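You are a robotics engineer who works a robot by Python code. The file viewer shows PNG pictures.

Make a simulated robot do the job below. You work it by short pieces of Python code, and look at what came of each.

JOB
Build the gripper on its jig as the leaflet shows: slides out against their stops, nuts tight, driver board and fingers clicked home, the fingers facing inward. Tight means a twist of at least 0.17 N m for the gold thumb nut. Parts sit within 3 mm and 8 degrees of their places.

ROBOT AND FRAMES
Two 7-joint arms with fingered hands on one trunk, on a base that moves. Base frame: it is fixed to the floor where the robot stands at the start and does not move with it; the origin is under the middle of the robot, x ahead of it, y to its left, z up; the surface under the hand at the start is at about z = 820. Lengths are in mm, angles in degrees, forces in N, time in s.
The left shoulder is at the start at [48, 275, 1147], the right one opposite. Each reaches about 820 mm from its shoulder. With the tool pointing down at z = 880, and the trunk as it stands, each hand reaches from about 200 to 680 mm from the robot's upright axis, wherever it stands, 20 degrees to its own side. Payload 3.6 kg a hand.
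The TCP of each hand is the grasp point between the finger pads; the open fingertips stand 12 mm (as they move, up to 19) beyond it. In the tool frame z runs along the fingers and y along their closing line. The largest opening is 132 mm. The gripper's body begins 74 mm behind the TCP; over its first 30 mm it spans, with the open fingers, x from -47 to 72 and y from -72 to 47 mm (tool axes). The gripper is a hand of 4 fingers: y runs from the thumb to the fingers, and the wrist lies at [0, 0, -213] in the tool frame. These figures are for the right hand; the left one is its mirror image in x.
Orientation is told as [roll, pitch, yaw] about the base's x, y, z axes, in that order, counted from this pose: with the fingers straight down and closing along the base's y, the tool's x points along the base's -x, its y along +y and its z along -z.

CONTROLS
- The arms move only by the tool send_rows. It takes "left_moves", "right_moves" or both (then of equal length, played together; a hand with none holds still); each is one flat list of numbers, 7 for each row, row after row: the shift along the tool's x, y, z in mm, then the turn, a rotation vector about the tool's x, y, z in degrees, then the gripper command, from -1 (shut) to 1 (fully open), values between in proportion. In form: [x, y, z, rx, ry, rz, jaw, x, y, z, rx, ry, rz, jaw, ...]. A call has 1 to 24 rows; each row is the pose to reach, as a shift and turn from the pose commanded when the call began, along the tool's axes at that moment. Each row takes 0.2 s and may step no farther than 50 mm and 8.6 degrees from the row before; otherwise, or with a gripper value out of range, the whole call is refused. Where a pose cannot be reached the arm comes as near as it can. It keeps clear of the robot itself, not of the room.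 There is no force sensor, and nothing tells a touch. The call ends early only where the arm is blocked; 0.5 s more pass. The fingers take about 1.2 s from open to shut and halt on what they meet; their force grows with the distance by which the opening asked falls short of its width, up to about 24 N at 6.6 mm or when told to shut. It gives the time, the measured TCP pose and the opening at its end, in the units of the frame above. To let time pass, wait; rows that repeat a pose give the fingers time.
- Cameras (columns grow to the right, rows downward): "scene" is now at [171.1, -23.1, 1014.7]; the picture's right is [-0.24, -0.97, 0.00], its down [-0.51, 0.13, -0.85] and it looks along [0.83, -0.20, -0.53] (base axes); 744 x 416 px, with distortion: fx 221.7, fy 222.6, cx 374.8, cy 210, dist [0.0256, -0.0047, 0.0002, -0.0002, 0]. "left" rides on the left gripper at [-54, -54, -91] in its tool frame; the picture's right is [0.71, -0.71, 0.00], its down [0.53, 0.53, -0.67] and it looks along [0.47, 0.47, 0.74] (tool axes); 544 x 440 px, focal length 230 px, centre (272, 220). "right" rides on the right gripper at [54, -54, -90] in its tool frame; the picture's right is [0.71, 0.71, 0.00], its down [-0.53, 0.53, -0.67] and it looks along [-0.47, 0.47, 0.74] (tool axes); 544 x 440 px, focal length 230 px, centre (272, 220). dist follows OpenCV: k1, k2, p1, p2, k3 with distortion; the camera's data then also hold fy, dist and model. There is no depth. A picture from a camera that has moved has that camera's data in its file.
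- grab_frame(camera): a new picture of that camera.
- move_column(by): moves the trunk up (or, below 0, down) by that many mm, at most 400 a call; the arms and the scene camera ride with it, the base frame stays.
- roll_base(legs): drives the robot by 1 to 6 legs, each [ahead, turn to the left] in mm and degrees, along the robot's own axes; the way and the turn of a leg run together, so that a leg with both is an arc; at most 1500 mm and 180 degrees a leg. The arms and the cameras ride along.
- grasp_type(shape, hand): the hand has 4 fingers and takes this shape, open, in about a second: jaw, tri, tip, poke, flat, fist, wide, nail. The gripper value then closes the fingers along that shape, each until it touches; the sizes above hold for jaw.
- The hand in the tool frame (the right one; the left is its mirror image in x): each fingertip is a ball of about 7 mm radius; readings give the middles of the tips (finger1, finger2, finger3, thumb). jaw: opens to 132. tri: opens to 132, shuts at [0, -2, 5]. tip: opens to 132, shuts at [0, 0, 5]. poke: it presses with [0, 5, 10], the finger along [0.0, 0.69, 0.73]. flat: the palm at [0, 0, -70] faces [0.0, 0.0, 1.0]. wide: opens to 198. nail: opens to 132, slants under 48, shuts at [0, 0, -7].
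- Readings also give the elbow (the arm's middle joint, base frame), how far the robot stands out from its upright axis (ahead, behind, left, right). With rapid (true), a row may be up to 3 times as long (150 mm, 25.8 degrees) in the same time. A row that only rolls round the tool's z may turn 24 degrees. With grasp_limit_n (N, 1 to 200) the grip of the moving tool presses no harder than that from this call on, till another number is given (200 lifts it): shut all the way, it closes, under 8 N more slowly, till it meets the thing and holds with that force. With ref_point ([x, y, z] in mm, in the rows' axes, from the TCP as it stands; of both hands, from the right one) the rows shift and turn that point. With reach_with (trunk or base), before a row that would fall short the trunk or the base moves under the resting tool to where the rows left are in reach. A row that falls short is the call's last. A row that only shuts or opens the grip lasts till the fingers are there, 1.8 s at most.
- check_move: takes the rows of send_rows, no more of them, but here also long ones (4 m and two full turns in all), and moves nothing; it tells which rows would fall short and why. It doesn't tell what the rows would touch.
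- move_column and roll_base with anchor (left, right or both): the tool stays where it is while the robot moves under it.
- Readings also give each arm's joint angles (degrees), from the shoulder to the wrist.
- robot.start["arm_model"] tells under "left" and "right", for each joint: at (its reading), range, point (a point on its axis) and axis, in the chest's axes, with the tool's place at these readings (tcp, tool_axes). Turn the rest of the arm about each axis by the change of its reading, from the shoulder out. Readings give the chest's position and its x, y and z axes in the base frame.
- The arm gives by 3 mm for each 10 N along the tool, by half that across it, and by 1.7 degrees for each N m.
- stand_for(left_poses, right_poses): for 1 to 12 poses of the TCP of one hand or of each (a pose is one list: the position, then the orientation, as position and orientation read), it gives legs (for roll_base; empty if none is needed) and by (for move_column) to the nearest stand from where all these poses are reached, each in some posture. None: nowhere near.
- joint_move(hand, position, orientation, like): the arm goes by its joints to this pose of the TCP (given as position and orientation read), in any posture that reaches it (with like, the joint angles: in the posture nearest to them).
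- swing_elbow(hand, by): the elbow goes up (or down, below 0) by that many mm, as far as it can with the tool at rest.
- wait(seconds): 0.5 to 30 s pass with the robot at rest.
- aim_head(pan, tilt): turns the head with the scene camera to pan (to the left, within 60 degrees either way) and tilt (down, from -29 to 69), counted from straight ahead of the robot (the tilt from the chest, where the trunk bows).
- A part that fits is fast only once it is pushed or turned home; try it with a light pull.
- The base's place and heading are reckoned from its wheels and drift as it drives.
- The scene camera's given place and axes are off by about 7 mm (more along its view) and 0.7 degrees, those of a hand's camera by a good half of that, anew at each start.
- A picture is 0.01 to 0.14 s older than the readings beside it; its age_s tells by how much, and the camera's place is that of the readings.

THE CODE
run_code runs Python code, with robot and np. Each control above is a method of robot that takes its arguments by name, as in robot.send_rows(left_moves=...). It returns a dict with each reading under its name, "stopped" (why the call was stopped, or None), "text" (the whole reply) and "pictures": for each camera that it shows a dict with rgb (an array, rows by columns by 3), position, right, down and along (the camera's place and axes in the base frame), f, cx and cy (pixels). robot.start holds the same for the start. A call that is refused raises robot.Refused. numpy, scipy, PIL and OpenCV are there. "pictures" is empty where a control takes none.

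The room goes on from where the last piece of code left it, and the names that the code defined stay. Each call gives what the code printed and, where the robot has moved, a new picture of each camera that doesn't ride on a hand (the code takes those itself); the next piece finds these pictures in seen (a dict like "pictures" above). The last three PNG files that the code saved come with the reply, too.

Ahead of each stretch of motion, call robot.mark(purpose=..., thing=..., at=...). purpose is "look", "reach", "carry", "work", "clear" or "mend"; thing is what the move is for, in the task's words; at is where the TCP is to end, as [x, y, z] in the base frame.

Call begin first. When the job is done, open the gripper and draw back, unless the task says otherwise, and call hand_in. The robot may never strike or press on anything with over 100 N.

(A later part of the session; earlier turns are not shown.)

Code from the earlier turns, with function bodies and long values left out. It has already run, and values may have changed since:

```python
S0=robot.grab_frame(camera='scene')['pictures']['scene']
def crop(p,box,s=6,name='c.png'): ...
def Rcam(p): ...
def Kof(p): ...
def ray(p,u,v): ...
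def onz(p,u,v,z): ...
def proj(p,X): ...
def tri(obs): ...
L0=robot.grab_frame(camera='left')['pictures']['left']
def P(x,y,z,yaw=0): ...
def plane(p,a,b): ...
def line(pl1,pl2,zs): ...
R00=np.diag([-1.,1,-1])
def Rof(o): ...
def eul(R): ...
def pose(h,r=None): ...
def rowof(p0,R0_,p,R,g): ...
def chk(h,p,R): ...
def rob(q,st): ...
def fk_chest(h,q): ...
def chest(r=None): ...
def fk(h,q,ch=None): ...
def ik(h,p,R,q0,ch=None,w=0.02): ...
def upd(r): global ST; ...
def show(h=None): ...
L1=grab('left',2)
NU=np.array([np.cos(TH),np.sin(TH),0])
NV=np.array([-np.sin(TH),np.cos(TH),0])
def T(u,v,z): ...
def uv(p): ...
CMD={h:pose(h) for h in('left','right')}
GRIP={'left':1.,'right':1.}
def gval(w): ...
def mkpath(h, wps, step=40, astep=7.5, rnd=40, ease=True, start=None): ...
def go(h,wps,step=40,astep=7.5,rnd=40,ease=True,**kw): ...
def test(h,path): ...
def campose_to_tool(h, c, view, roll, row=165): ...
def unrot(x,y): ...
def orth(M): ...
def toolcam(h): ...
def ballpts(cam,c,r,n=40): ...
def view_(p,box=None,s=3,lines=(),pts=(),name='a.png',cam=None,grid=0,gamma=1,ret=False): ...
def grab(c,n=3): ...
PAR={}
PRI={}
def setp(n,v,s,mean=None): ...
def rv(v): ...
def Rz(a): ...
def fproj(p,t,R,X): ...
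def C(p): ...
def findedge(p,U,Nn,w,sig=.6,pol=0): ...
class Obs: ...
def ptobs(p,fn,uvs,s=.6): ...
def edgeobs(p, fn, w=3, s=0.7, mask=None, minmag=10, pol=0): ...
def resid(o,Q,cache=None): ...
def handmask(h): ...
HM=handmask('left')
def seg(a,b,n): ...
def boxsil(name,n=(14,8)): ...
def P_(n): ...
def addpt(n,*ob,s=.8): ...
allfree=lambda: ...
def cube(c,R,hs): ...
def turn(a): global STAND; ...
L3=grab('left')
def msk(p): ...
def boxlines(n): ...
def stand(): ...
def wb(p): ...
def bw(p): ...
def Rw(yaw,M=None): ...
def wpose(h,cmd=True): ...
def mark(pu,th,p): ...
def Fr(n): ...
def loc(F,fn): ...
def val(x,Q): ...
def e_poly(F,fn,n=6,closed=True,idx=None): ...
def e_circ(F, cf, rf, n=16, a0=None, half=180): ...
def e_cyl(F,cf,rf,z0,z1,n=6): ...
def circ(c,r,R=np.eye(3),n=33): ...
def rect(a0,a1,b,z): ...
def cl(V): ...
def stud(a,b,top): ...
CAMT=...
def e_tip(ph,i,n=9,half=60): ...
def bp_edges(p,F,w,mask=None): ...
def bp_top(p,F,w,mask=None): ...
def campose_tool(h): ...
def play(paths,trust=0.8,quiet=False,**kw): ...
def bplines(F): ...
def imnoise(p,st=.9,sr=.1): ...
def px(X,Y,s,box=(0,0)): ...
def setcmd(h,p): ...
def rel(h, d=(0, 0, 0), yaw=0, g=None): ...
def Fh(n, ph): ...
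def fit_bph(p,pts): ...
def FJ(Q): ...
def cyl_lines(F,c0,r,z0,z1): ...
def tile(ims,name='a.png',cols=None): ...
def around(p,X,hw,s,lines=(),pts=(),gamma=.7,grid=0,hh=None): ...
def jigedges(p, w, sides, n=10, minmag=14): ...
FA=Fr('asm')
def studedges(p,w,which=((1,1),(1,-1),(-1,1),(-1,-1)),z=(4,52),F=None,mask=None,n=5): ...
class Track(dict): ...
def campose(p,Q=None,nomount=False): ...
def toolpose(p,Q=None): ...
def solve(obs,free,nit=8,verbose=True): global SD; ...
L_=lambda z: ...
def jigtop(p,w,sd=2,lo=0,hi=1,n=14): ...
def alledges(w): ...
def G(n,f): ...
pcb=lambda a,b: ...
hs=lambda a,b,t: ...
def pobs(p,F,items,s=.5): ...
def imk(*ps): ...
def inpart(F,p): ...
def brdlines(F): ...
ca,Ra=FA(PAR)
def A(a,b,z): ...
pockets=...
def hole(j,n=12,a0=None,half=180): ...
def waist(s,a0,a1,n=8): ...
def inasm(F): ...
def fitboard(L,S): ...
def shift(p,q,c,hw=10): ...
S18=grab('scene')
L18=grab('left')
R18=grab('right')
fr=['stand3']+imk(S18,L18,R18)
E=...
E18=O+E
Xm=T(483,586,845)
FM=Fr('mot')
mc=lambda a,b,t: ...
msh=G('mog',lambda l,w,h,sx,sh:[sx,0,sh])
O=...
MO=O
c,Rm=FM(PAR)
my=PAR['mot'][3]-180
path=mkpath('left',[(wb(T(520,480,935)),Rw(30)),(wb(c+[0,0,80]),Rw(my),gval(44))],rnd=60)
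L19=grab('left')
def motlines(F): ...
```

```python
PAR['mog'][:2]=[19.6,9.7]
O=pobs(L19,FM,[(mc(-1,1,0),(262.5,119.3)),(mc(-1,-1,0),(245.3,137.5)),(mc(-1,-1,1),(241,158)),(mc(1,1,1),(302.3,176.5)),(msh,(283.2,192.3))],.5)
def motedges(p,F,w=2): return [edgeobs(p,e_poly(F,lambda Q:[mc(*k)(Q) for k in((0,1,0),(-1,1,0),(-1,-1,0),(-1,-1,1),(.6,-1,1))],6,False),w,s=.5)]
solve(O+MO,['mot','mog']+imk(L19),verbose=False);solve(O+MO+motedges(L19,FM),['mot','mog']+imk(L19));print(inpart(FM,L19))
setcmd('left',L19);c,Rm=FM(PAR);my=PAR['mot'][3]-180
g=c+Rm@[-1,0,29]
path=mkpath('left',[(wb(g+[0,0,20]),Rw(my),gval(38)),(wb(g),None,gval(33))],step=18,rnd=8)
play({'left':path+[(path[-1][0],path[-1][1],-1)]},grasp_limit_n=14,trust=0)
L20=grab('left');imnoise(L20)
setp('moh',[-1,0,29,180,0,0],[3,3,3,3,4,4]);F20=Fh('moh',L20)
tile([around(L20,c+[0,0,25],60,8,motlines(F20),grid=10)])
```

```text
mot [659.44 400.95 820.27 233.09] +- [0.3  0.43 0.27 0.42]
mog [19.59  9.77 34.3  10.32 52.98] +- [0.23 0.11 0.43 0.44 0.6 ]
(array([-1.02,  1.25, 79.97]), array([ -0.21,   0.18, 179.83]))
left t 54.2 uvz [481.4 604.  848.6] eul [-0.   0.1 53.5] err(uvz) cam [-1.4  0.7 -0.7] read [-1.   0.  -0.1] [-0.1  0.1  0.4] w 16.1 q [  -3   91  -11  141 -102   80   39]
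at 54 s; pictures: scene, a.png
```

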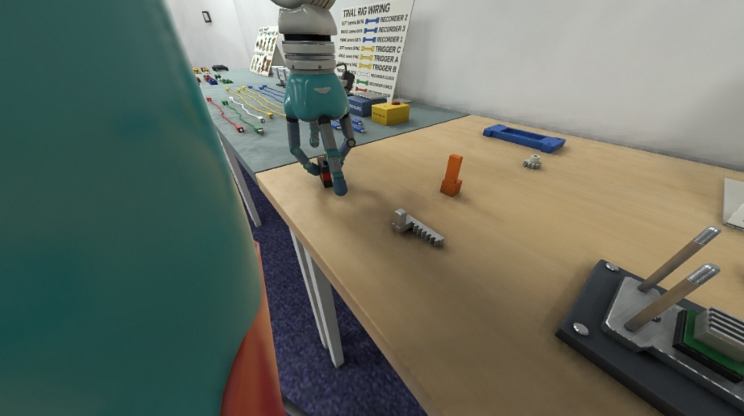

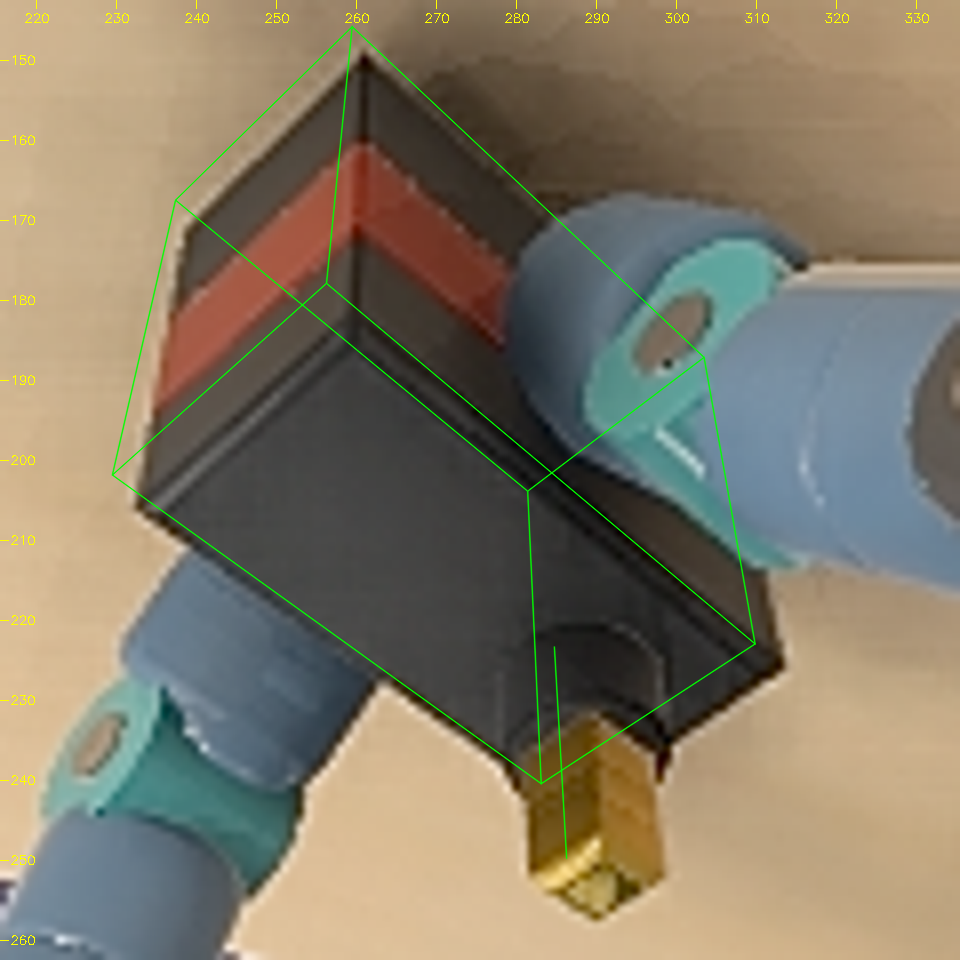

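```python
OM=lambda p,F:pobs(p,F,[(mc(-1,1,0),(260.8,148.7)),(mc(-1,-1,0),(238.6,170.6)),(mc(-1,-1,1),(232.2,206)),(mc(1,1,1),(313.6,225.6)),(msh,(290.2,252.5))],.6)
solve(OM(L20,F20),['moh'],verbose=False);solve(OM(L20,F20)+motedges(L20,F20)[:1],['moh'])
def tool_for(hn,c,Rpart):
    # world tool pose that puts the held part at (c,Rpart)
    v=PAR[hn];M=R00.T@rv([v[4],v[5],0])@Rz(v[3]);R=Rpart@M.T;return c-R@v[:3],R
def W(p,R=None,g=None): return (wb(p),None if R is None else stand()[0].T@R,g)
def yawonly(R): return Rof([0,0,eul(R)[2]])
pt,Rt=tool_for('moh',A(-10.2,0,14),Ra);Rt=yawonly(Rt);print(uv(pt),eul(Rt))
p0,_=wpose('left')
path=mkpath('left',[W(p0+[0,0,55],Rof([0,0,42])),W(T(510,420,950),Rof([0,0,-25])),W(pt+[0,0,75],Rt),W(pt)],step=38,astep=8.3,rnd=40)
t=test('left',path);print(t,len(path));print(np.array([np.r_[uv(bw(p)),eul(R)[2]] for p,R,g in path]).round(0)[-9:])
if 'every' in t:
    mark('carry','motor',wb(pt-[0,0,14]))
    play({'left':path})
    upd(robot.aim_head(pan=-12,tilt=20))
    L21=grab('left');S21=grab('scene');imnoise(L21);imnoise(S21);F21=Fh('moh',L21)
    view_(L21,(120,20,420,290),4.5,motlines(F21)+pockets()+bplines(FA),cam=C(L21),grid=10,gamma=.7)
```

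```text
moh [  0.52   0.08  27.41 180.65   0.9   -0.29] +- [0.17 0.32 0.55 0.54 0.51 0.46]
[552.43 173.17 881.02] [   0.      0.   -110.99]
left hand would fall short: row 4, 5, 6, 7, 8, 9, 10 (row 4: joint 4 at its end (1 is at the shoulder); short by 16.0 mm and 5.0 degrees; another posture of the arm reaches the last pose; with reach_with the robot looks for a place from which the rows are in reach) 23
[[ 530.  305.  953.  -65.]
 [ 534.  282.  953.  -73.]
 [ 538.  258.  954.  -81.]
 [ 542.  235.  955.  -90.]
 [ 546.  211.  955.  -98.]
 [ 549.  191.  952. -106.]
 [ 552.  175.  935. -111.]
 [ 552.  173.  898. -111.]
 [ 552.  173.  881. -111.]]
at 54 s; pictures: scene
```

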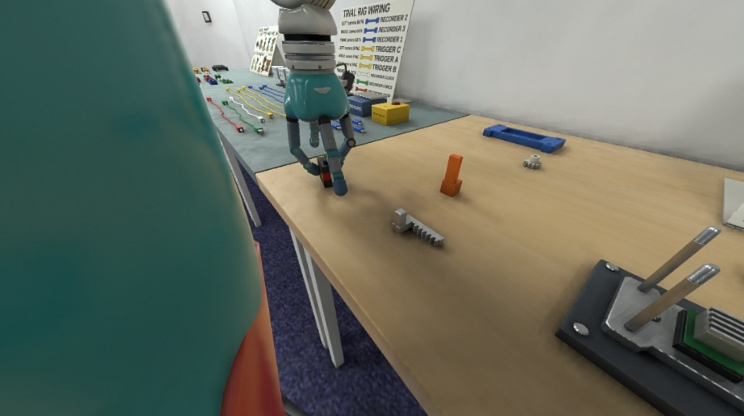

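```python
path=mkpath('left',[W(p0+T(4,0,25),Rof([0,0,50])),W(T(530,580,915),Rof([0,0,32])),W(T(560,440,950),Rof([0,0,-20])),W(pt+[0,0,75],Rt),W(pt)],step=38,astep=8.3,rnd=40)
t=test('left',path);print(t,len(path))
if 'every' in t:
    mark('carry','motor',wb(pt-[0,0,14]))
    play({'left':path})
    upd(robot.aim_head(pan=-12,tilt=20))
    L21=grab('left');S21=grab('scene');imnoise(L21);imnoise(S21);F21=Fh('moh',L21)
    view_(L21,(120,20,420,290),4.5,motlines(F21)+pockets()+bplines(FA),cam=C(L21),grid=10,gamma=.7)
```

```text
every row is in reach 23
left t 59.4 uvz [556.9 174.2 879.3] eul [  -0.2    0.1 -110.4] err(uvz) cam [ 4.4  1.  -1.8] read [ 3.2 -0.2 -0.8] [0.2 0.1 0.6] w 16.0 q [ 82  17 -72  98 -99  92 -80]
at 61 s; pictures: scene, a.png
```

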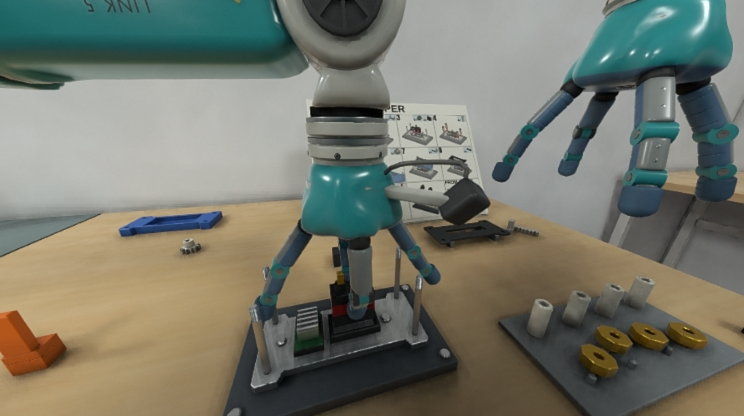

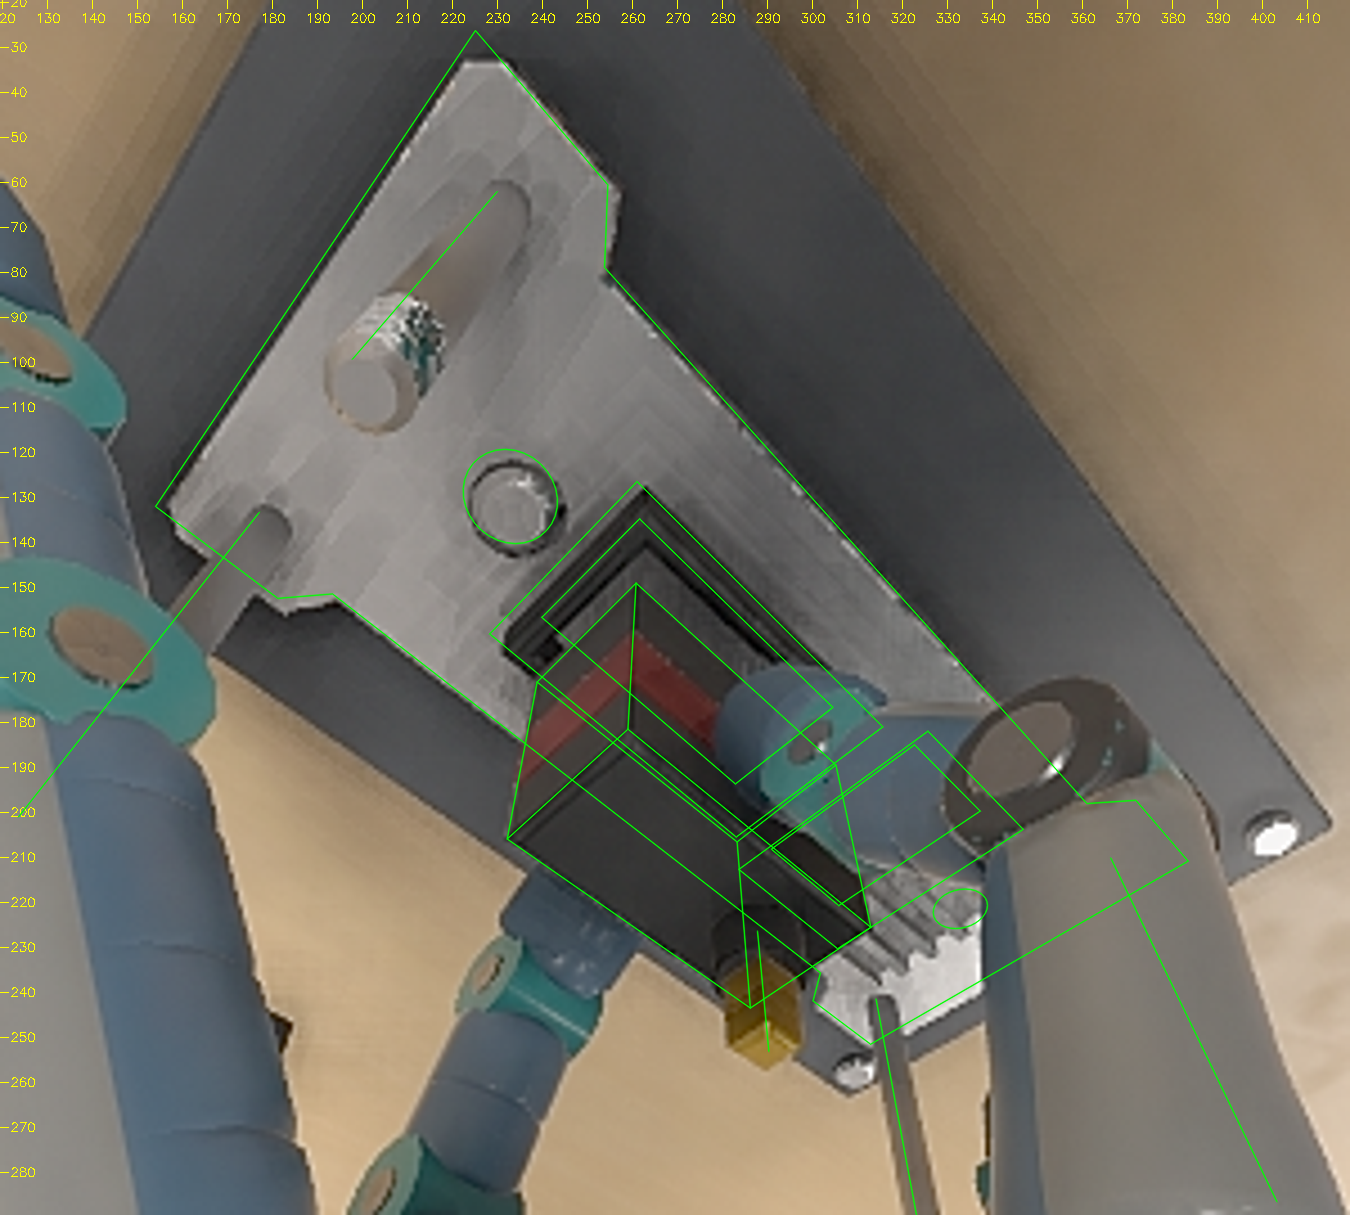

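```python
b21=(120,20)
O=pobs(L21,FA,[(stud(-1,1,1),px(369,393,4.5,b21)),(lambda Q:[Q['bpg'][4],0,0],px(517,508,4.5,b21))],.8)+[ptobs(L21,P_('sFL'),[px(1273,833,4.5,b21)],.8),ptobs(L21,P_('sBL'),[px(853,1070,4.5,b21)],.8)]
fr=imk(L21,S21)+['stand3','asm'];PRI['asm']=(PAR['asm'].copy(),np.array([.5,.5,.4,.4]))
solve(O,imk(L21))
for w in(3,2):
    E=studedges(L21,w,((-1,1),),z=(3,48))+studedges(L21,w,((-1,-1),),z=(3,22))+studedges(L21,w,((1,-1),),z=(3,45))+[edgeobs(L21,hole(1),w,minmag=20),edgeobs(L21,waist(-1,-50,-30),w)]+jigedges(L21,w,[(2,.35,.6),(3,.2,.45),(0,.1,.25)])
    E+=studedges(S21,w,((1,1),(-1,1),(-1,-1)))+jigedges(S21,w,[(1,0,.9),(2,.5,1),(3,0,1)])+[edgeobs(S21,boxsil('tray'),w,minmag=14)]
    solve(O+E+E18,fr+imk(L18,S18,R18),verbose=w==2)
print([PAR[k] for k in fr[:2]]);print(inasm(F21));E21=O+E
tile([around(S21,A(-10,0,15),50,9,motlines(F21)+pockets()),around(L21,A(-25,0,5),45,10,motlines(F21)+pockets(),gamma=.5)])
```

```text
stand3 [-0.91 -1.66  0.05] +- [0.46 0.46 0.07]
asm [582.54 -15.63 839.6   69.9 ] +- [0.14 0.11 0.29 0.1 ]
[array([-0.39, -1.15, -0.16, -0.01,  0.  , -0.02]), array([ 0.11,  0.64, -0.11,  0.06, -0.02, -0.07])]
(array([-10.15,  -1.43,  11.96]), array([-0.77,  0.13,  0.38]))
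at 61 s; pictures: a.png
```

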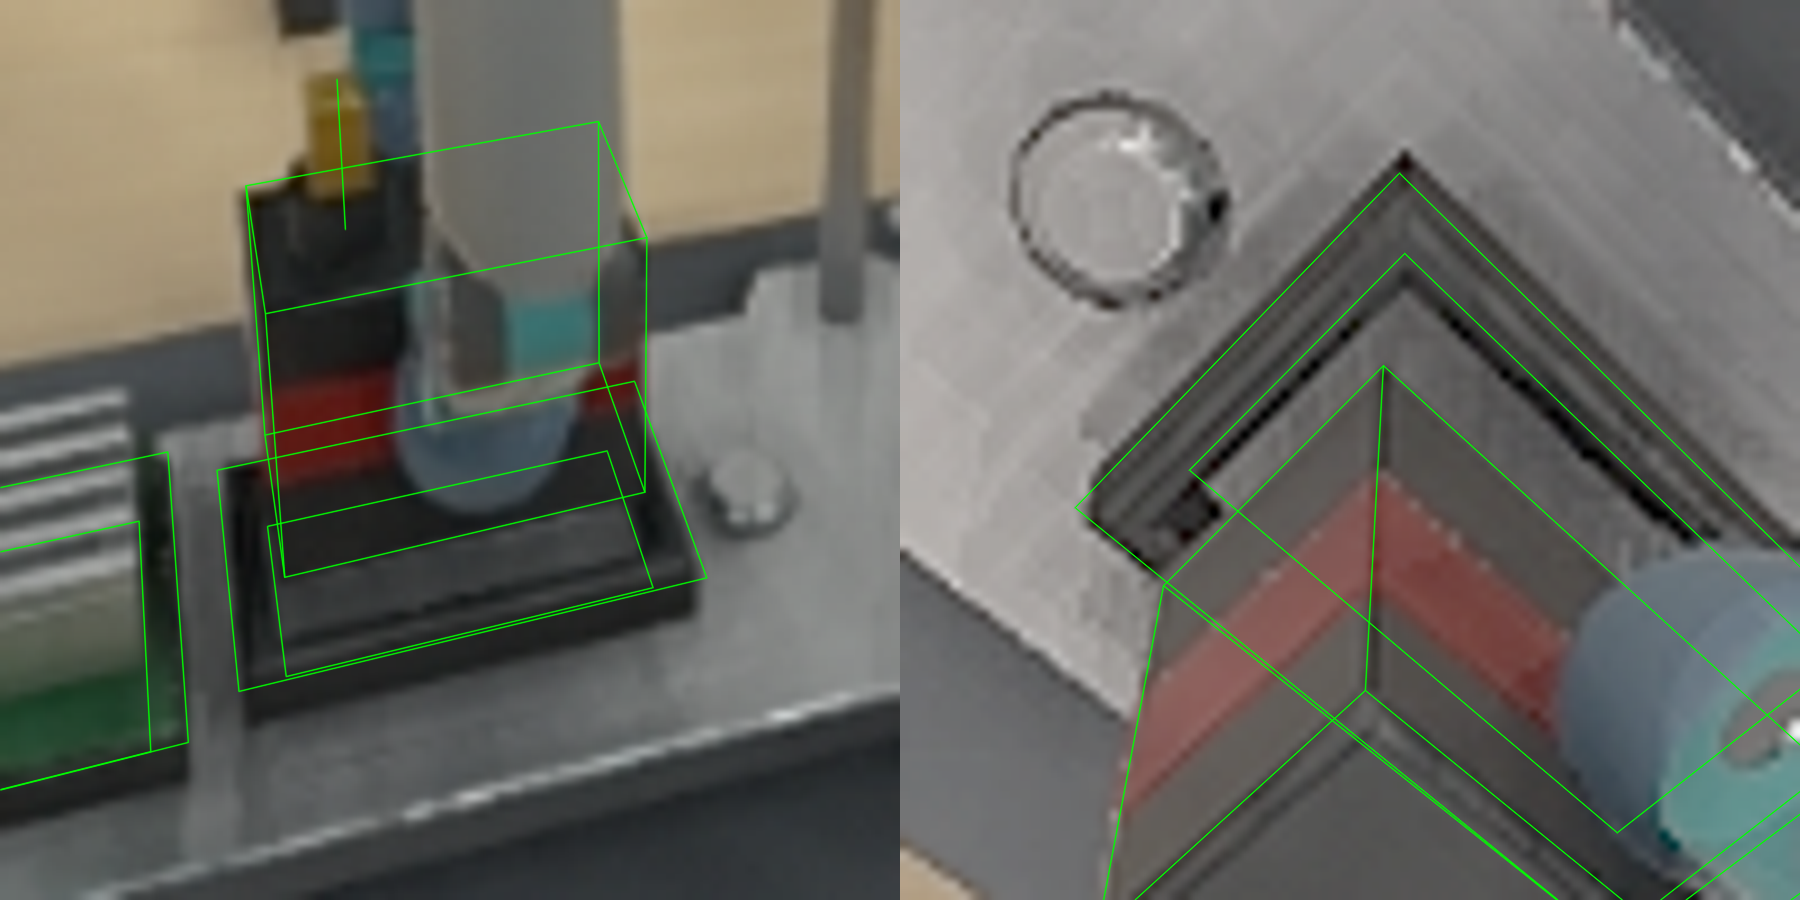

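```python
ca,Ra=FA(PAR);d=Ra@[.1,1.4,0]
play({'left':[rel('left',d*f+[0,0,-z],yaw=-.3*f) for f,z in((.8,2.5),(1,5.5),(1,8.5),(1,11.5),(1,13.5))]},trust=0)
L22=grab('left');S22=grab('scene');imnoise(L22);imnoise(S22);F22=Fh('moh',L22)
for w in(4,2):
    E=studedges(L22,w,((-1,1),),z=(3,40))+studedges(L22,w,((-1,-1),),z=(3,15))+studedges(L22,w,((1,-1),),z=(3,35))+[edgeobs(L22,hole(1),w,minmag=20),edgeobs(L22,waist(-1,-50,-30),w)]+jigedges(L22,w,[(2,.35,.6),(3,.2,.45)])
    E+=studedges(S22,w,((1,1),(-1,1),(-1,-1)))+jigedges(S22,w,[(1,0,.9),(2,.5,1),(3,0,1)])
    solve(E,imk(L22,S22))
print(inasm(F22))
tile([around(S22,A(-10,0,15),50,7,motlines(F22)+pockets()),around(L22,A(-15,0,15),58,6,motlines(F22)+pockets(),gamma=.5)])
```

```text
left t 62.3 uvz [552.6 173.6 867.9] eul [  -0.2    0.  -111. ] err(uvz) cam [0.3 0.2 0.9] read [-0.2 -0.3  1.2] [0.1 0.2 0.2] w 16.1 q [  81   16  -73   98 -101   91  -80]
(array([-10.36,  -0.06,   0.61]), array([-0.68,  0.24, -0.2 ]))
at 62 s; pictures: scene, a.png
```

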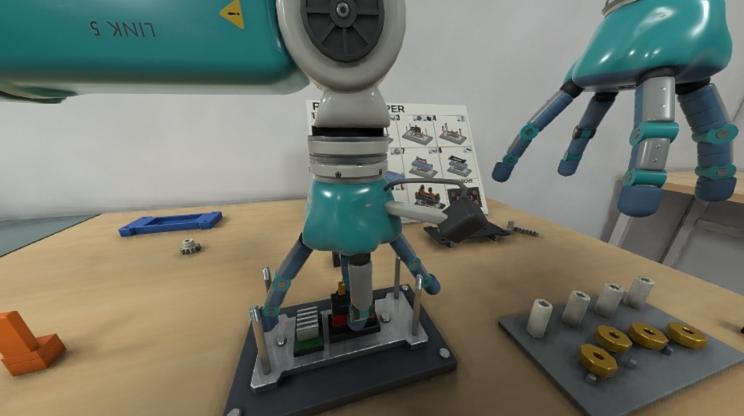

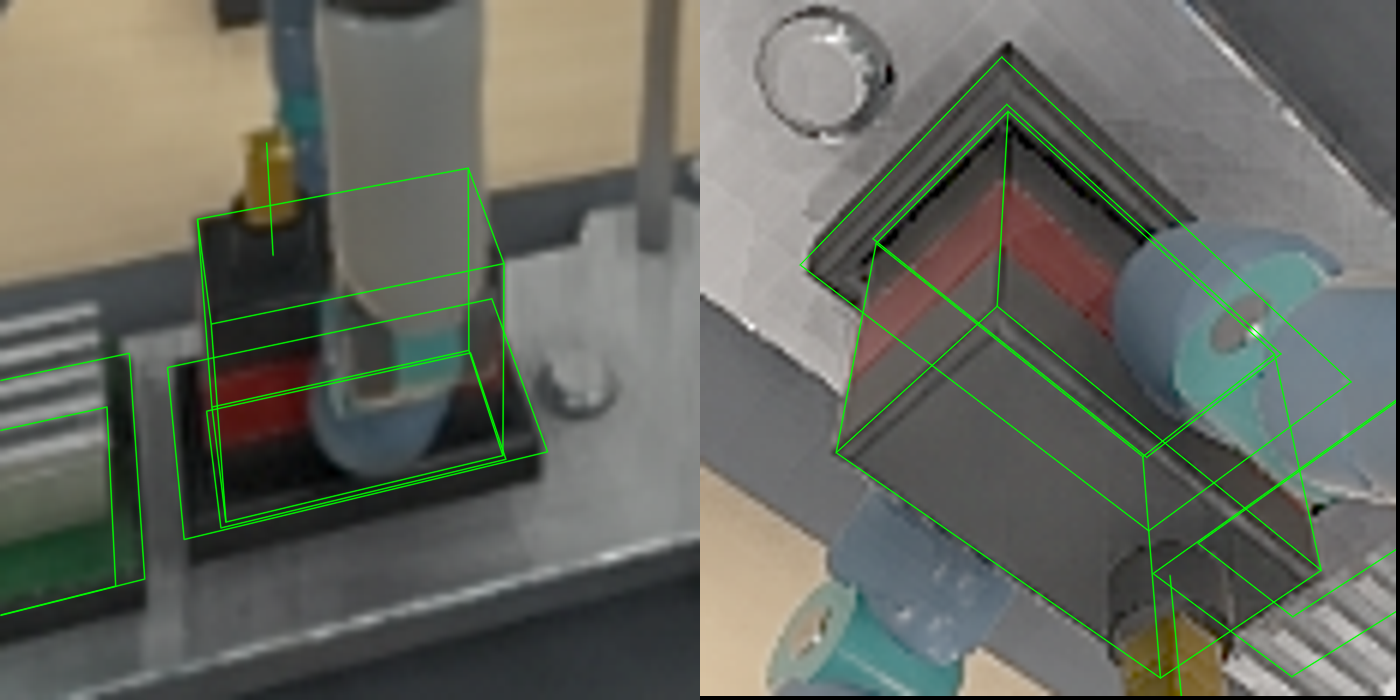

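```python
p0,_=wpose('left');pw=T(640,440,960)
mark('clear','motor',wb(pw))
w=rel('left',[0,0,1],g=gval(34))
GRIP['left']=gval(34)
path=[w]+mkpath('left',[W(p0+[0,0,92],None,gval(40)),W(pw,Rof([0,0,-95]),gval(70))],rnd=25,start=w[:2])
play({'left':path},grasp_limit_n=200)
mark('reach','spacer',wb(T(504,-10,860)))
upd(robot.grasp_type(shape='tip',hand='right'))
R23=grab('right');S23=grab('scene');imnoise(R23);imnoise(S23)
E23=studedges(S23,3,((1,1),(-1,1),(-1,-1),(1,-1)))+jigedges(S23,3,[(1,0,.9),(2,.5,1),(3,0,1)])+[edgeobs(S23,boxsil('tray'),3,minmag=14)]+[edgeobs(R23,boxsil(n),3,mask=HM,minmag=14) for n in('jig','tray')]
solve(E23,imk(R23,S23))
setp('spg',[7,38.5,3.6],[1,2,1])
sp0=[tri([(C(S23),*a),(C(R23),*b)]) for a,b in (((543,303),(284.7,163.5)),((581,294),(290.5,113)),((615,287),(298,41.5)))];print([(uv(x),e) for x,e in sp0])
tile([view_(S23,(500,260,744,416),4,ret=True,grid=20),view_(R23,(250,0,400,180),3.5,ret=True,grid=20)])
```

```text
left t 65.2 uvz [640.2 441.1 959.8] eul [ -0.2   0.1 -94.8] err(uvz) cam [ 0.2  1.1 -0.2] read [-0.7  0.4 -1. ] [0.1 0.2 0.2] w 69.4 q [ 73  63 -57 114 -87  97 -94]
[(array([505.82, -10.56, 862.74]), [array([0.8, 0.4]), array([-0.6,  0.2])]), (array([505.6 , -60.84, 863.12]), [array([0.3, 0.1]), array([-0.2,  0.1])]), (array([ 505.61, -111.38,  861.74]), [array([-0.4, -0.1]), array([ 0.4, -0.2])])]
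at 66 s; pictures: scene, a.png
```

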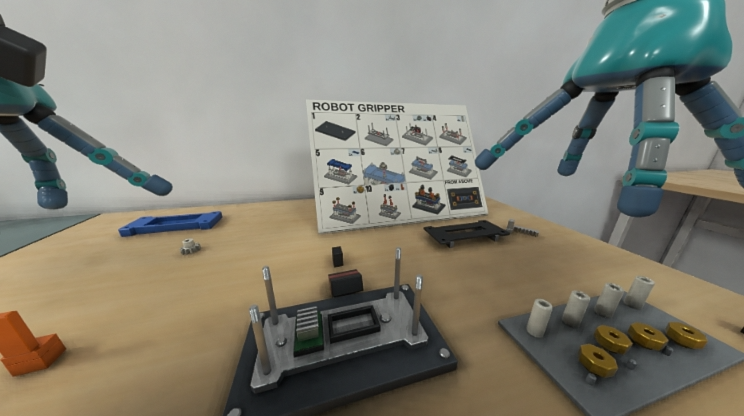

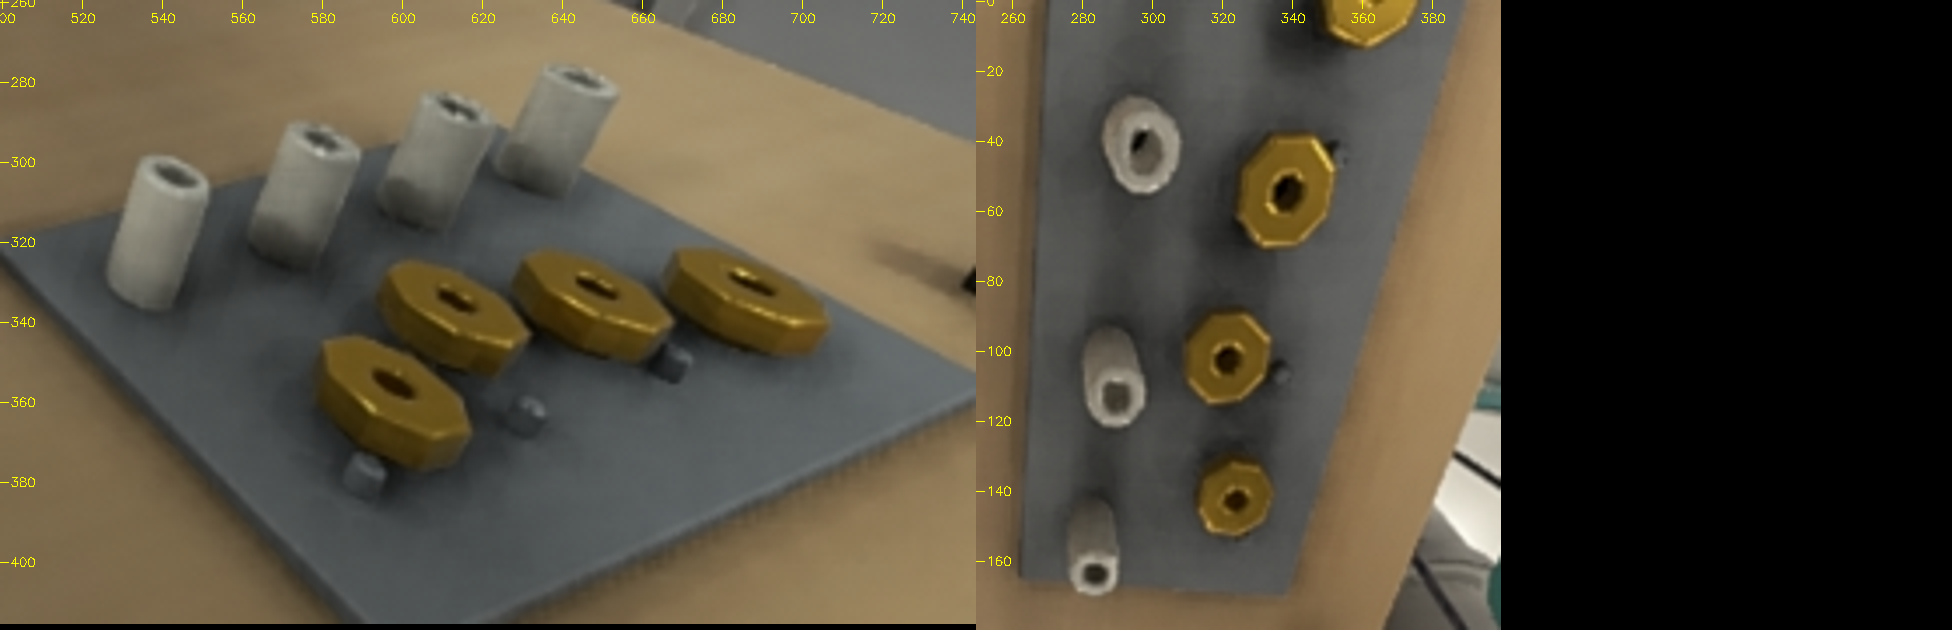

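```python
L23=grab('left');imnoise(L23)
Xm=onz(C(S23),346,283,830);print(uv(Xm))
tile([around(S23,Xm,45,9,grid=10),around(R23,Xm,45,9,grid=10)]);view_(L23,s=2,name='b.png')
print([resid(o,PAR).mean().round(1) for o in E23 if len(o.U)],PAR[imk(S23)[0]])
```

```text
[630.28 169.74 830.  ]
[np.float64(0.1), np.float64(0.3), np.float64(0.0), np.float64(-0.1), np.float64(0.2), np.float64(-0.1), np.float64(0.3), np.float64(0.2), np.float64(0.4), np.float64(-0.1)] [ 0.02  0.59  0.06  0.06 -0.04 -0.08]
at 66 s; pictures: a.png, b.png
```

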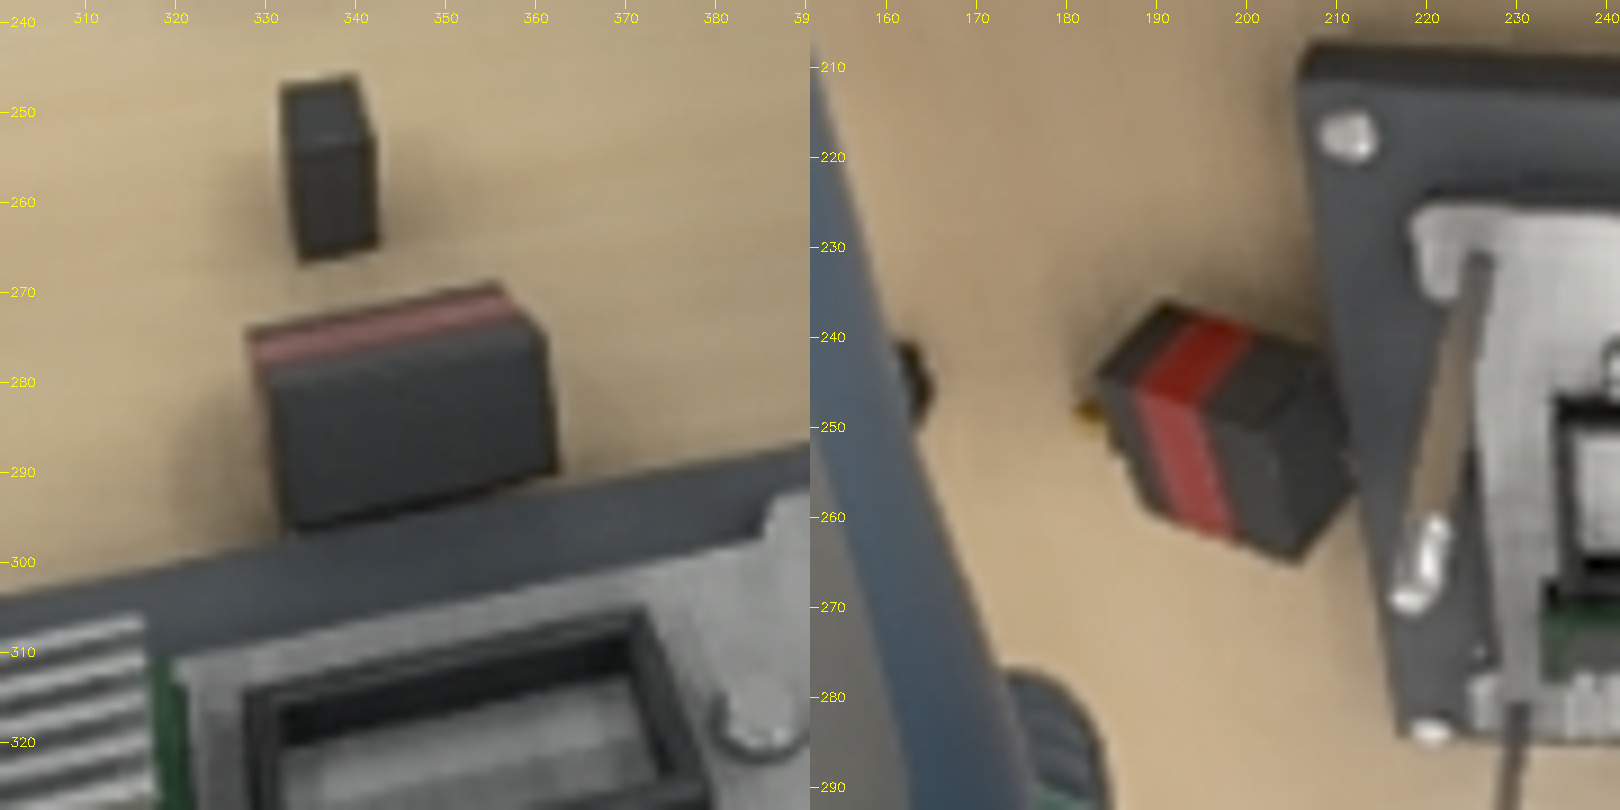

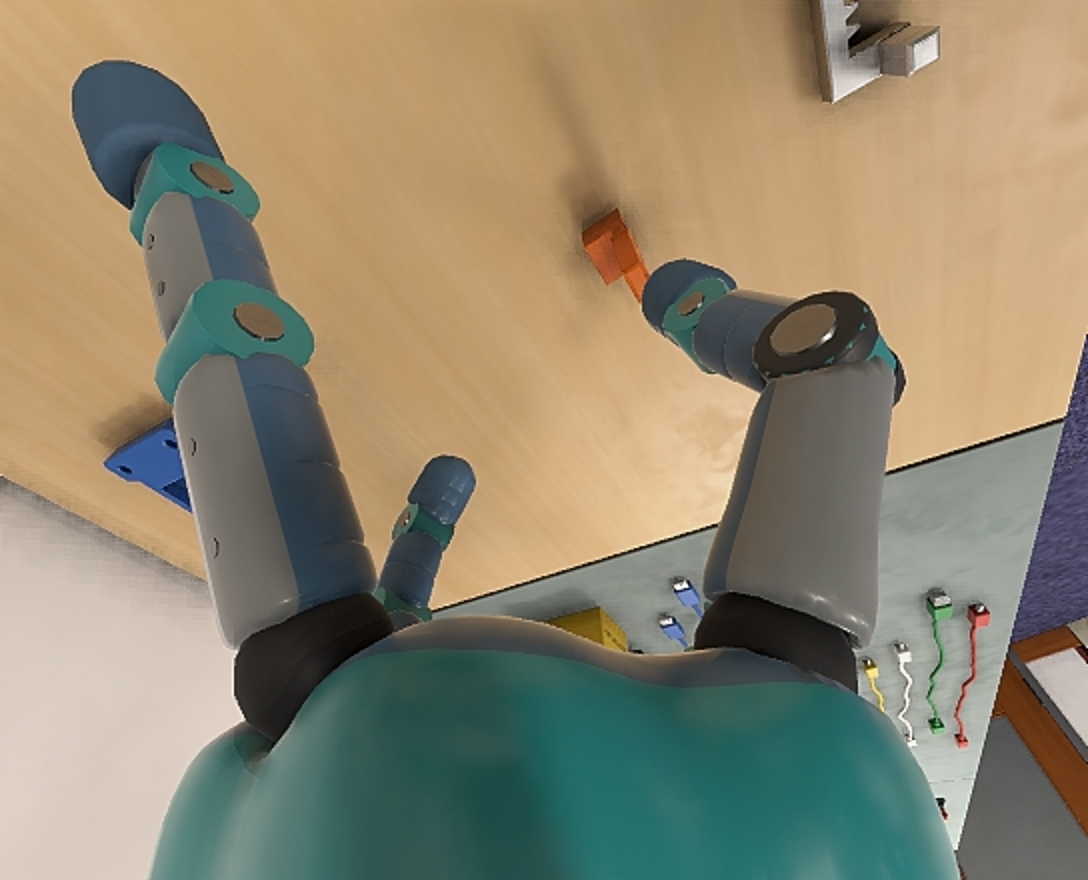

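```python
def FM2(Q): v=Q['mo2'];return v[:3],Rz(v[3])@rv([0,v[5],0])@rv([v[4],0,0])
setp('mo2',np.r_[T(612,170,840),70,112,0],[10,10,10,10,15,3])
O=pobs(S23,FM2,[(mc(1,1,1),(327.8,274)),(mc(-1,1,1),(356,269)),(mc(1,1,0),(330.5,280.5)),(mc(-1,1,0),(361,275)),(mc(1,-1,0),(333,297)),(mc(-1,-1,0),(362.6,290))],.6)
O+=pobs(R23,FM2,[(mc(-1,-1,1),(190.7,236)),(mc(-1,1,1),(183.3,244.7)),(mc(-1,1,0),(200.3,249.7)),(mc(-1,-1,0),(209.5,241.5)),(mc(1,1,0),(205.7,265)),(mc(1,1,1),(188.7,259))],.6)
solve(O,['mo2']);print([resid(o,PAR).round(1) for o in O]);M2O=O
c,R=FM2(PAR)
for k in((1,1,0),(1,-1,0),(1,1,1),(1,-1,1),(-1,1,0),(-1,-1,0),(-1,1,1),(-1,-1,1)): print(k,uv(loc(FM2,mc(*k))(PAR)[0]))
for s in(10.3,-10.3): print('shaft',s,uv(c+R@[s,0,53]),proj(C(R23),c+R@[s,0,50]),proj(C(S23),c+R@[s,0,53]))
for q in((331.7,247),(340.2,245.7),(342.5,252.5),(332.5,254.3)): print('pad top',uv(onz(C(S23),*q,846)))
for q in((333.7,267),(343,264.7)): print('pad bottom',uv(onz(C(S23),*q,820.2)))
tile([around(S23,Xm,40,9,motlines(FM2)),around(R23,Xm,40,9,motlines(FM2))])
```

```text
mo2 [632.81 -48.35 840.93  72.28 111.31  -0.23] +- [0.46 0.35 0.47 0.81 0.96 0.93]
[array([0.1, 0.1]), array([-0.4, -0. ]), array([0.1, 0.4]), array([ 0.3, -0.2]), array([-0.8, -0.2]), array([0.3, 0.1]), array([ 0. , -0.6]), array([-0.2, -1.1]), array([1.4, 0.5]), array([-0.7, -0. ]), array([0.2, 0.6]), array([-0.2,  0.2])]
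(1, 1, 0) [613.96 190.68 850.11]
(1, -1, 0) [606.86 190.47 831.9 ]
(1, 1, 1) [645.89 192.   837.65]
(1, -1, 1) [638.78 191.79 819.43]
(-1, 1, 0) [615.52 151.54 849.96]
(-1, -1, 0) [608.42 151.33 831.74]
(-1, 1, 1) [647.45 152.86 837.49]
(-1, -1, 1) [640.35 152.65 819.28]
shaft 10.3 [660.11 183.34 821.71] [[183.14 248.72]] [[333.8  276.52]]
shaft -10.3 [660.93 162.76 821.62] [[180.24 240.54]] [[347.6  273.86]]
pad top [704.47 180.53 846.  ]
pad top [704.97 166.74 846.  ]
pad top [682.89 166.17 846.  ]
pad top [681.84 181.59 846.  ]
pad bottom [686.32 180.75 820.2 ]
pad bottom [688.56 165.67 820.2 ]
at 66 s; pictures: a.png
```

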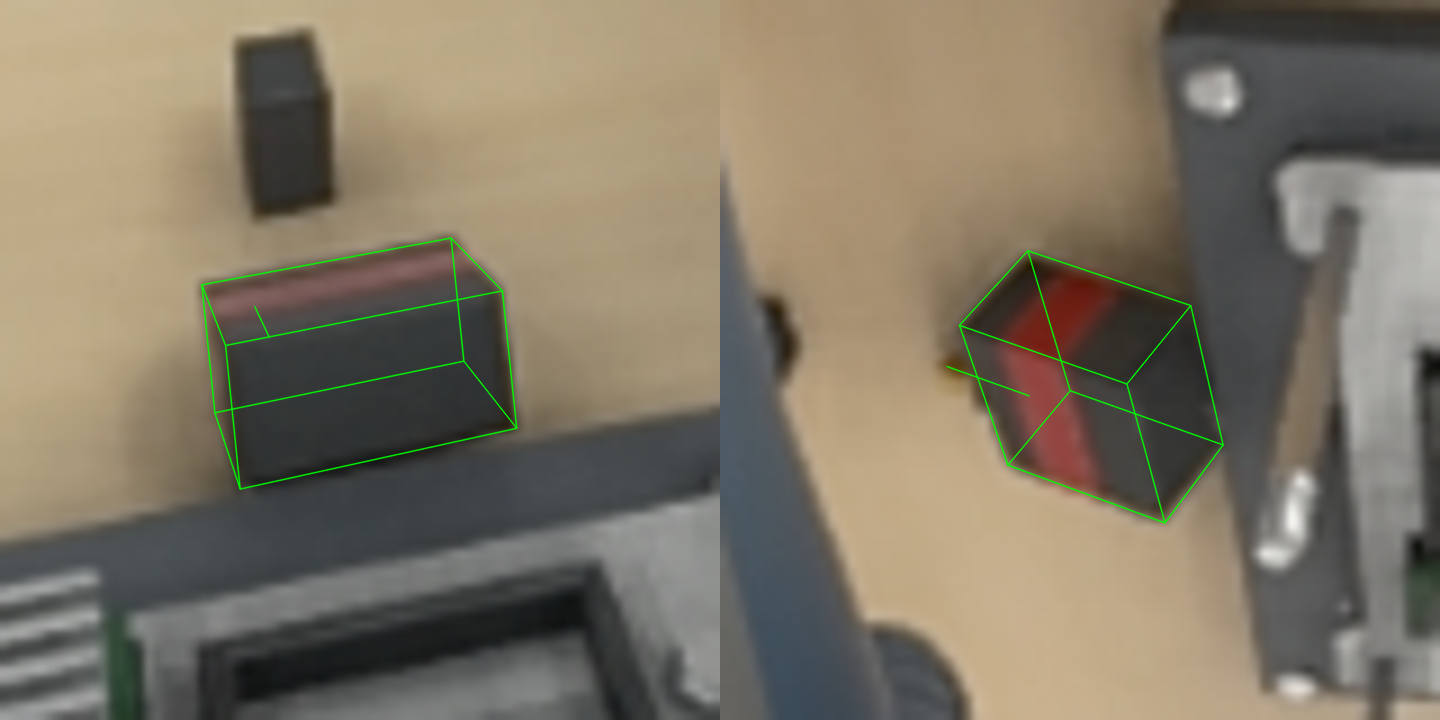

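```python
def tcam(h):
    c,M=CAMT[h];d=PAR[h];R=M@rv(d[3:]);return dict(position=c+M@d[:3],right=R[:,0],down=R[:,1],along=R[:,2],f=229.6,cx=272.,cy=220.)
cam=tcam('left')
for r_,qs in ((73,((406.5,163),(405,106))),(46,((412,160.5),(355.5,144.5))),(29,((380,171.5),(325,166.5))),(13,((350,187),(299.5,184.5)))):
    o=[]
    for q,xp in zip(qs,(-9.5,-8.3)):
        d=ray(cam,*q);o.append((cam['position']+d*(xp-cam['position'][0])/d[0])[1:])
    print(r_,o)
```

```text
73 [array([-58.72, -41.05]), array([-69.35, -14.56])]
46 [array([-60.  , -41.41]), array([-50.77, -14.86])]
29 [array([-52.45, -37.81]), array([-37.31, -13.99])]
13 [array([-43.13, -35.93]), array([-24.25, -12.87])]
at 66 s; pictures: none, as the robot has not moved
```

```python
def handpts(h,t,R,w,idle=None,shape='tip'):
    # spheres (x,y,z,r) along the fingers, palm and camera
    S=[];r=w/2+6.5
    def fing(d,r,z=5):
        if r>74: ch=[(30,-85),(30+(r-30)*.52,-85+(z+85)*.52),(r-(r-30)*.2,z-(z+85)*.2),(r,z)]
        else: ch=[(30,-85),(np.interp(r,[7,13,29,46,60,73],[40,43,52.5,60,62,59]),np.interp(r,[13,46],[-36,-41])),(np.interp(r,[7,13,29,46,73],[19.5,24.3,37.3,50.8,69.4]),-14),(r+1.5,z-.5)]
        for (a,b) in zip(ch[:-1],ch[1:]):
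            for s in np.linspace(0,1,7): q=np.array(a)*(1-s)+np.array(b)*s;S.append([d[0]*q[0],d[1]*q[0],q[1],9.3 if q[1]<-10 else 8.5])
    fing((0,1),r);fing((0,-1),r)
    for s in(1,-1):
        if shape=='jaw': fing((s,0),r)
        else:
            for ri,zi in(idle or((76,4),(96,-9))): fing((s,0),ri,zi)
    for a in np.arange(0,360,30):
        for z in(-88,-110,-135): S.append([33*np.cos(np.radians(a)),33*np.sin(np.radians(a)),z,16])
    S+=[[0,0,z,40] for z in(-112,-150,-190,-213)];cx=CAMT[h][0];S.append([cx[0]*1.08,cx[1]*1.08,-96,19]);S=np.array(S)
    return np.c_[t+S[:,:3]@R.T,S[:,3]]
def clear(a,b): D=np.linalg.norm(a[:,None,:3]-b[None,:,:3],axis=2)-a[:,None,3]-b[None,:,3];i=np.unravel_index(D.argmin(),D.shape);return round(D.min(),1),uv(a[i[0],:3]).round(0)
c2,R2m=FM2(PAR)
# right hand in the motor's frame
Rg=rv(NV*15)@Rof([0,0,PAR['mo2'][3]-90+90-8])   # wrist toward the far side
print(uv(-Rg[:,2]),uv(Rg[:,1]))
mid=c2+R2m@[-11.3,2.7,17.1];pg=mid-5*Rg[:,2];print('grasp',uv(pg),eul(Rg))
hp=handpts('right',pg,Rg,46,idle=((96,-9),));print('lowest',(hp[:,2]-hp[:,3]).min(),uv(hp[(hp[:,2]-hp[:,3]).argmin(),:3]))
t1,R1_=R2m.T@(pg-c2),R2m.T@Rg
R2_=rv([0,8,0])@Rof([0,0,180]);t2=np.array([11,0,25])-5*R2_[:,2]
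for w1,w2 in((30,34),(30,16),(46,16)): print(w1,w2,clear(handpts('right',t1,R1_,w1),handpts('left',t2,R2_,w2)))
def both_test(pl,pr):
    n=max(len(pl),len(pr));pl=pl+[pl[-1]]*(n-len(pl));pr=pr+[pr[-1]]*(n-len(pr));k=max(1,int(np.ceil(n/24)))
    f=lambda h,pp:[float(x) for p,R,g in pp[::-1][::k][::-1] for x in rowof(*CMD[h],p,R,g)]
    return robot.check_move(left_moves=f('left',pl),right_moves=f('right',pr))['text'].split('\n')[:-1]
RH=Rz(145)@rv([22,0,0]);cH=T(665,160,955)
pr_,Rr_=cH+RH@t1,RH@R1_;pl_,Rl_=cH+RH@t2,RH@R2_
print(uv(pr_),uv(Rr_[:,2]),eul(Rr_),uv(pl_),uv(Rl_[:,2]),eul(Rl_))
pathR=mkpath('right',[W(pg+[0,0,90],Rg),W(pg,Rg),W(pg+[0,0,90],Rg),W(pr_,Rr_)])
print(test('right',pathR))
pathR=mkpath('right',[W(pr_,Rr_)]);pathL=mkpath('left',[W(pl_-70*Rl_[:,2],Rl_),W(pl_,Rl_)])
print(both_test(pathL,pathR))
```

```text
[ 0.26 -0.    0.97] [-0.96  0.1   0.26]
grasp [629.83 160.4  842.01] [14.93  1.48 64.48]
lowest 821.1822544526005 [658.46 157.31 829.68]
30 34 (np.float64(0.3), array([58., 27., 27.]))
30 16 (np.float64(0.3), array([58., 27., 27.]))
46 16 (np.float64(0.3), array([58., 27., 27.]))
[675.71 156.19 973.22] [ 0.24  0.93 -0.27] [-74.17  -7.78 143.18] [656.61 173.86 982.77] [ 0.04 -0.39 -0.92] [-22.2   -7.41 -31.99]
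every row is in reach
['every row is in reach', 'left fingertips at the last pose, as now bent (base frame): [[755.0, -105.0, 998.0], [699.0, -30.0, 962.0], [598.0, -6.0, 978.0], [656.0, -93.0, 992.0]]']
at 66 s; pictures: scene
```

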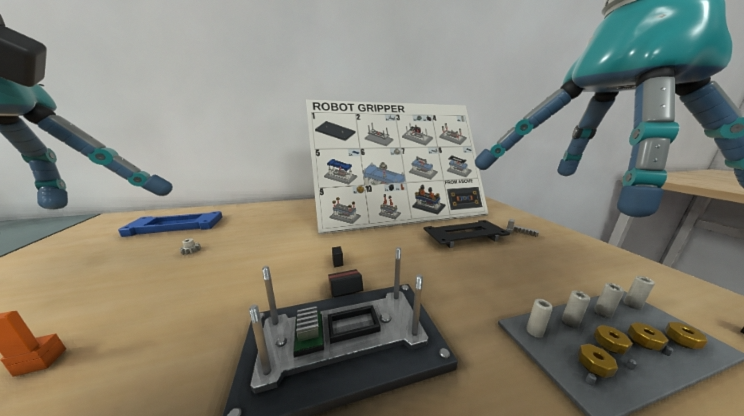

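```python
res=[]
for yw in(-6,-3,0,3,6):
  for tl in(0,3):
    Rg=rv(NU*tl)@rv(NV*15)@Rof([0,0,PAR['mo2'][3]+yw]);mid=c2+R2m@[-12,2.7,17.1];pg=mid-5*Rg[:,2];t1,R1_=R2m.T@(pg-c2),R2m.T@Rg
    a=handpts('right',t1,R1_,38)
    for t2y in(0,4,8):
      for y2 in(0,6):
        R2_=rv([0,t2y,0])@Rof([0,0,180+y2]);t2=np.array([12,0,28])-5*R2_[:,2]
        res.append((clear(a,handpts('left',t2,R2_,30))[0],yw,tl,t2y,y2))
print(sorted(res)[::-1][:14])
```

```text
[(np.float64(8.2), -3, 3, 0, 0), (np.float64(7.6), 0, 3, 4, 0), (np.float64(7.2), -6, 3, 0, 0), (np.float64(6.9), 3, 3, 8, 0), (np.float64(6.5), 0, 3, 0, 0), (np.float64(6.5), -3, 3, 4, 0), (np.float64(6.5), -6, 3, 4, 0), (np.float64(6.0), 3, 3, 4, 0), (np.float64(5.9), -3, 3, 8, 0), (np.float64(5.8), 0, 3, 8, 0), (np.float64(5.4), 6, 3, 8, 0), (np.float64(5.3), 0, 0, 0, 0), (np.float64(5.2), -6, 3, 8, 0), (np.float64(4.7), 3, 0, 4, 0)]
at 66 s; pictures: none, as the robot has not moved
```

```python
def grasp1():
    c2,R2m=FM2(PAR);Rg=rv(NU*3)@rv(NV*15)@Rof([0,0,PAR['mo2'][3]-3]);mid=c2+R2m@[-12,2.9,17.1];return mid-5*Rg[:,2],Rg
pg,Rg=grasp1()
path=mkpath('right',[W(T(620,90,975),None,gval(80)),W(pg-75*Rg[:,2],Rg,gval(52)),W(pg-38*Rg[:,2],Rg,gval(50))],rnd=40)
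path=mkpath('right',[W(T(635,130,960),Rg,gval(60)),W(pg-38*Rg[:,2],Rg,gval(50))],rnd=50)
def world_obst():
    S=[]
    for a in(1,-1):
        for b in(1,-1): S+=[np.r_[A(66*a,25*b,z),3] for z in np.arange(0,66,4)]
    S+=[np.r_[T(u,v,z),1] for u in(686,696,707) for v in(166,173,181) for z in(835,847)]
    return np.array(S)
def pathclear(h,path,obst,**k):
    out=[]
    for i,(p,R,g) in enumerate(path): out.append(clear(handpts(h,bw(p),stand()[0]@R,(g+1)*66,**k),obst)[0])
    return np.array(out)
print(pathclear('right',path+[W(pg,Rg,gval(46))],world_obst()));t=test('right',path);print(t)
if 'every' in t:
    mark('mend','motor',wb(pg))
    play({'right':path})
    R24=grab('right');S24=grab('scene');imnoise(R24);imnoise(S24)
    view_(R24,(120,20,440,290),4,motlines(FM2)+bplines(FA)+pockets(),cam=C(R24),grid=10,gamma=.7)
```

```text
[107.   80.6  63.2  61.6  60.9  48.3  33.5  31.3  16.3   2.7]
every row is in reach
right t 68.4 uvz [638.9 159.4 878.9] eul [15.3 -2.8 69.6] err(uvz) cam [-0.9  1.9  0.1] read [ 0.2  0.8 -0.3] [0.  0.3 0.3] w 47.1 q [ 80  24 -68  77 -85  95  64]
at 68 s; pictures: scene, a.png
```

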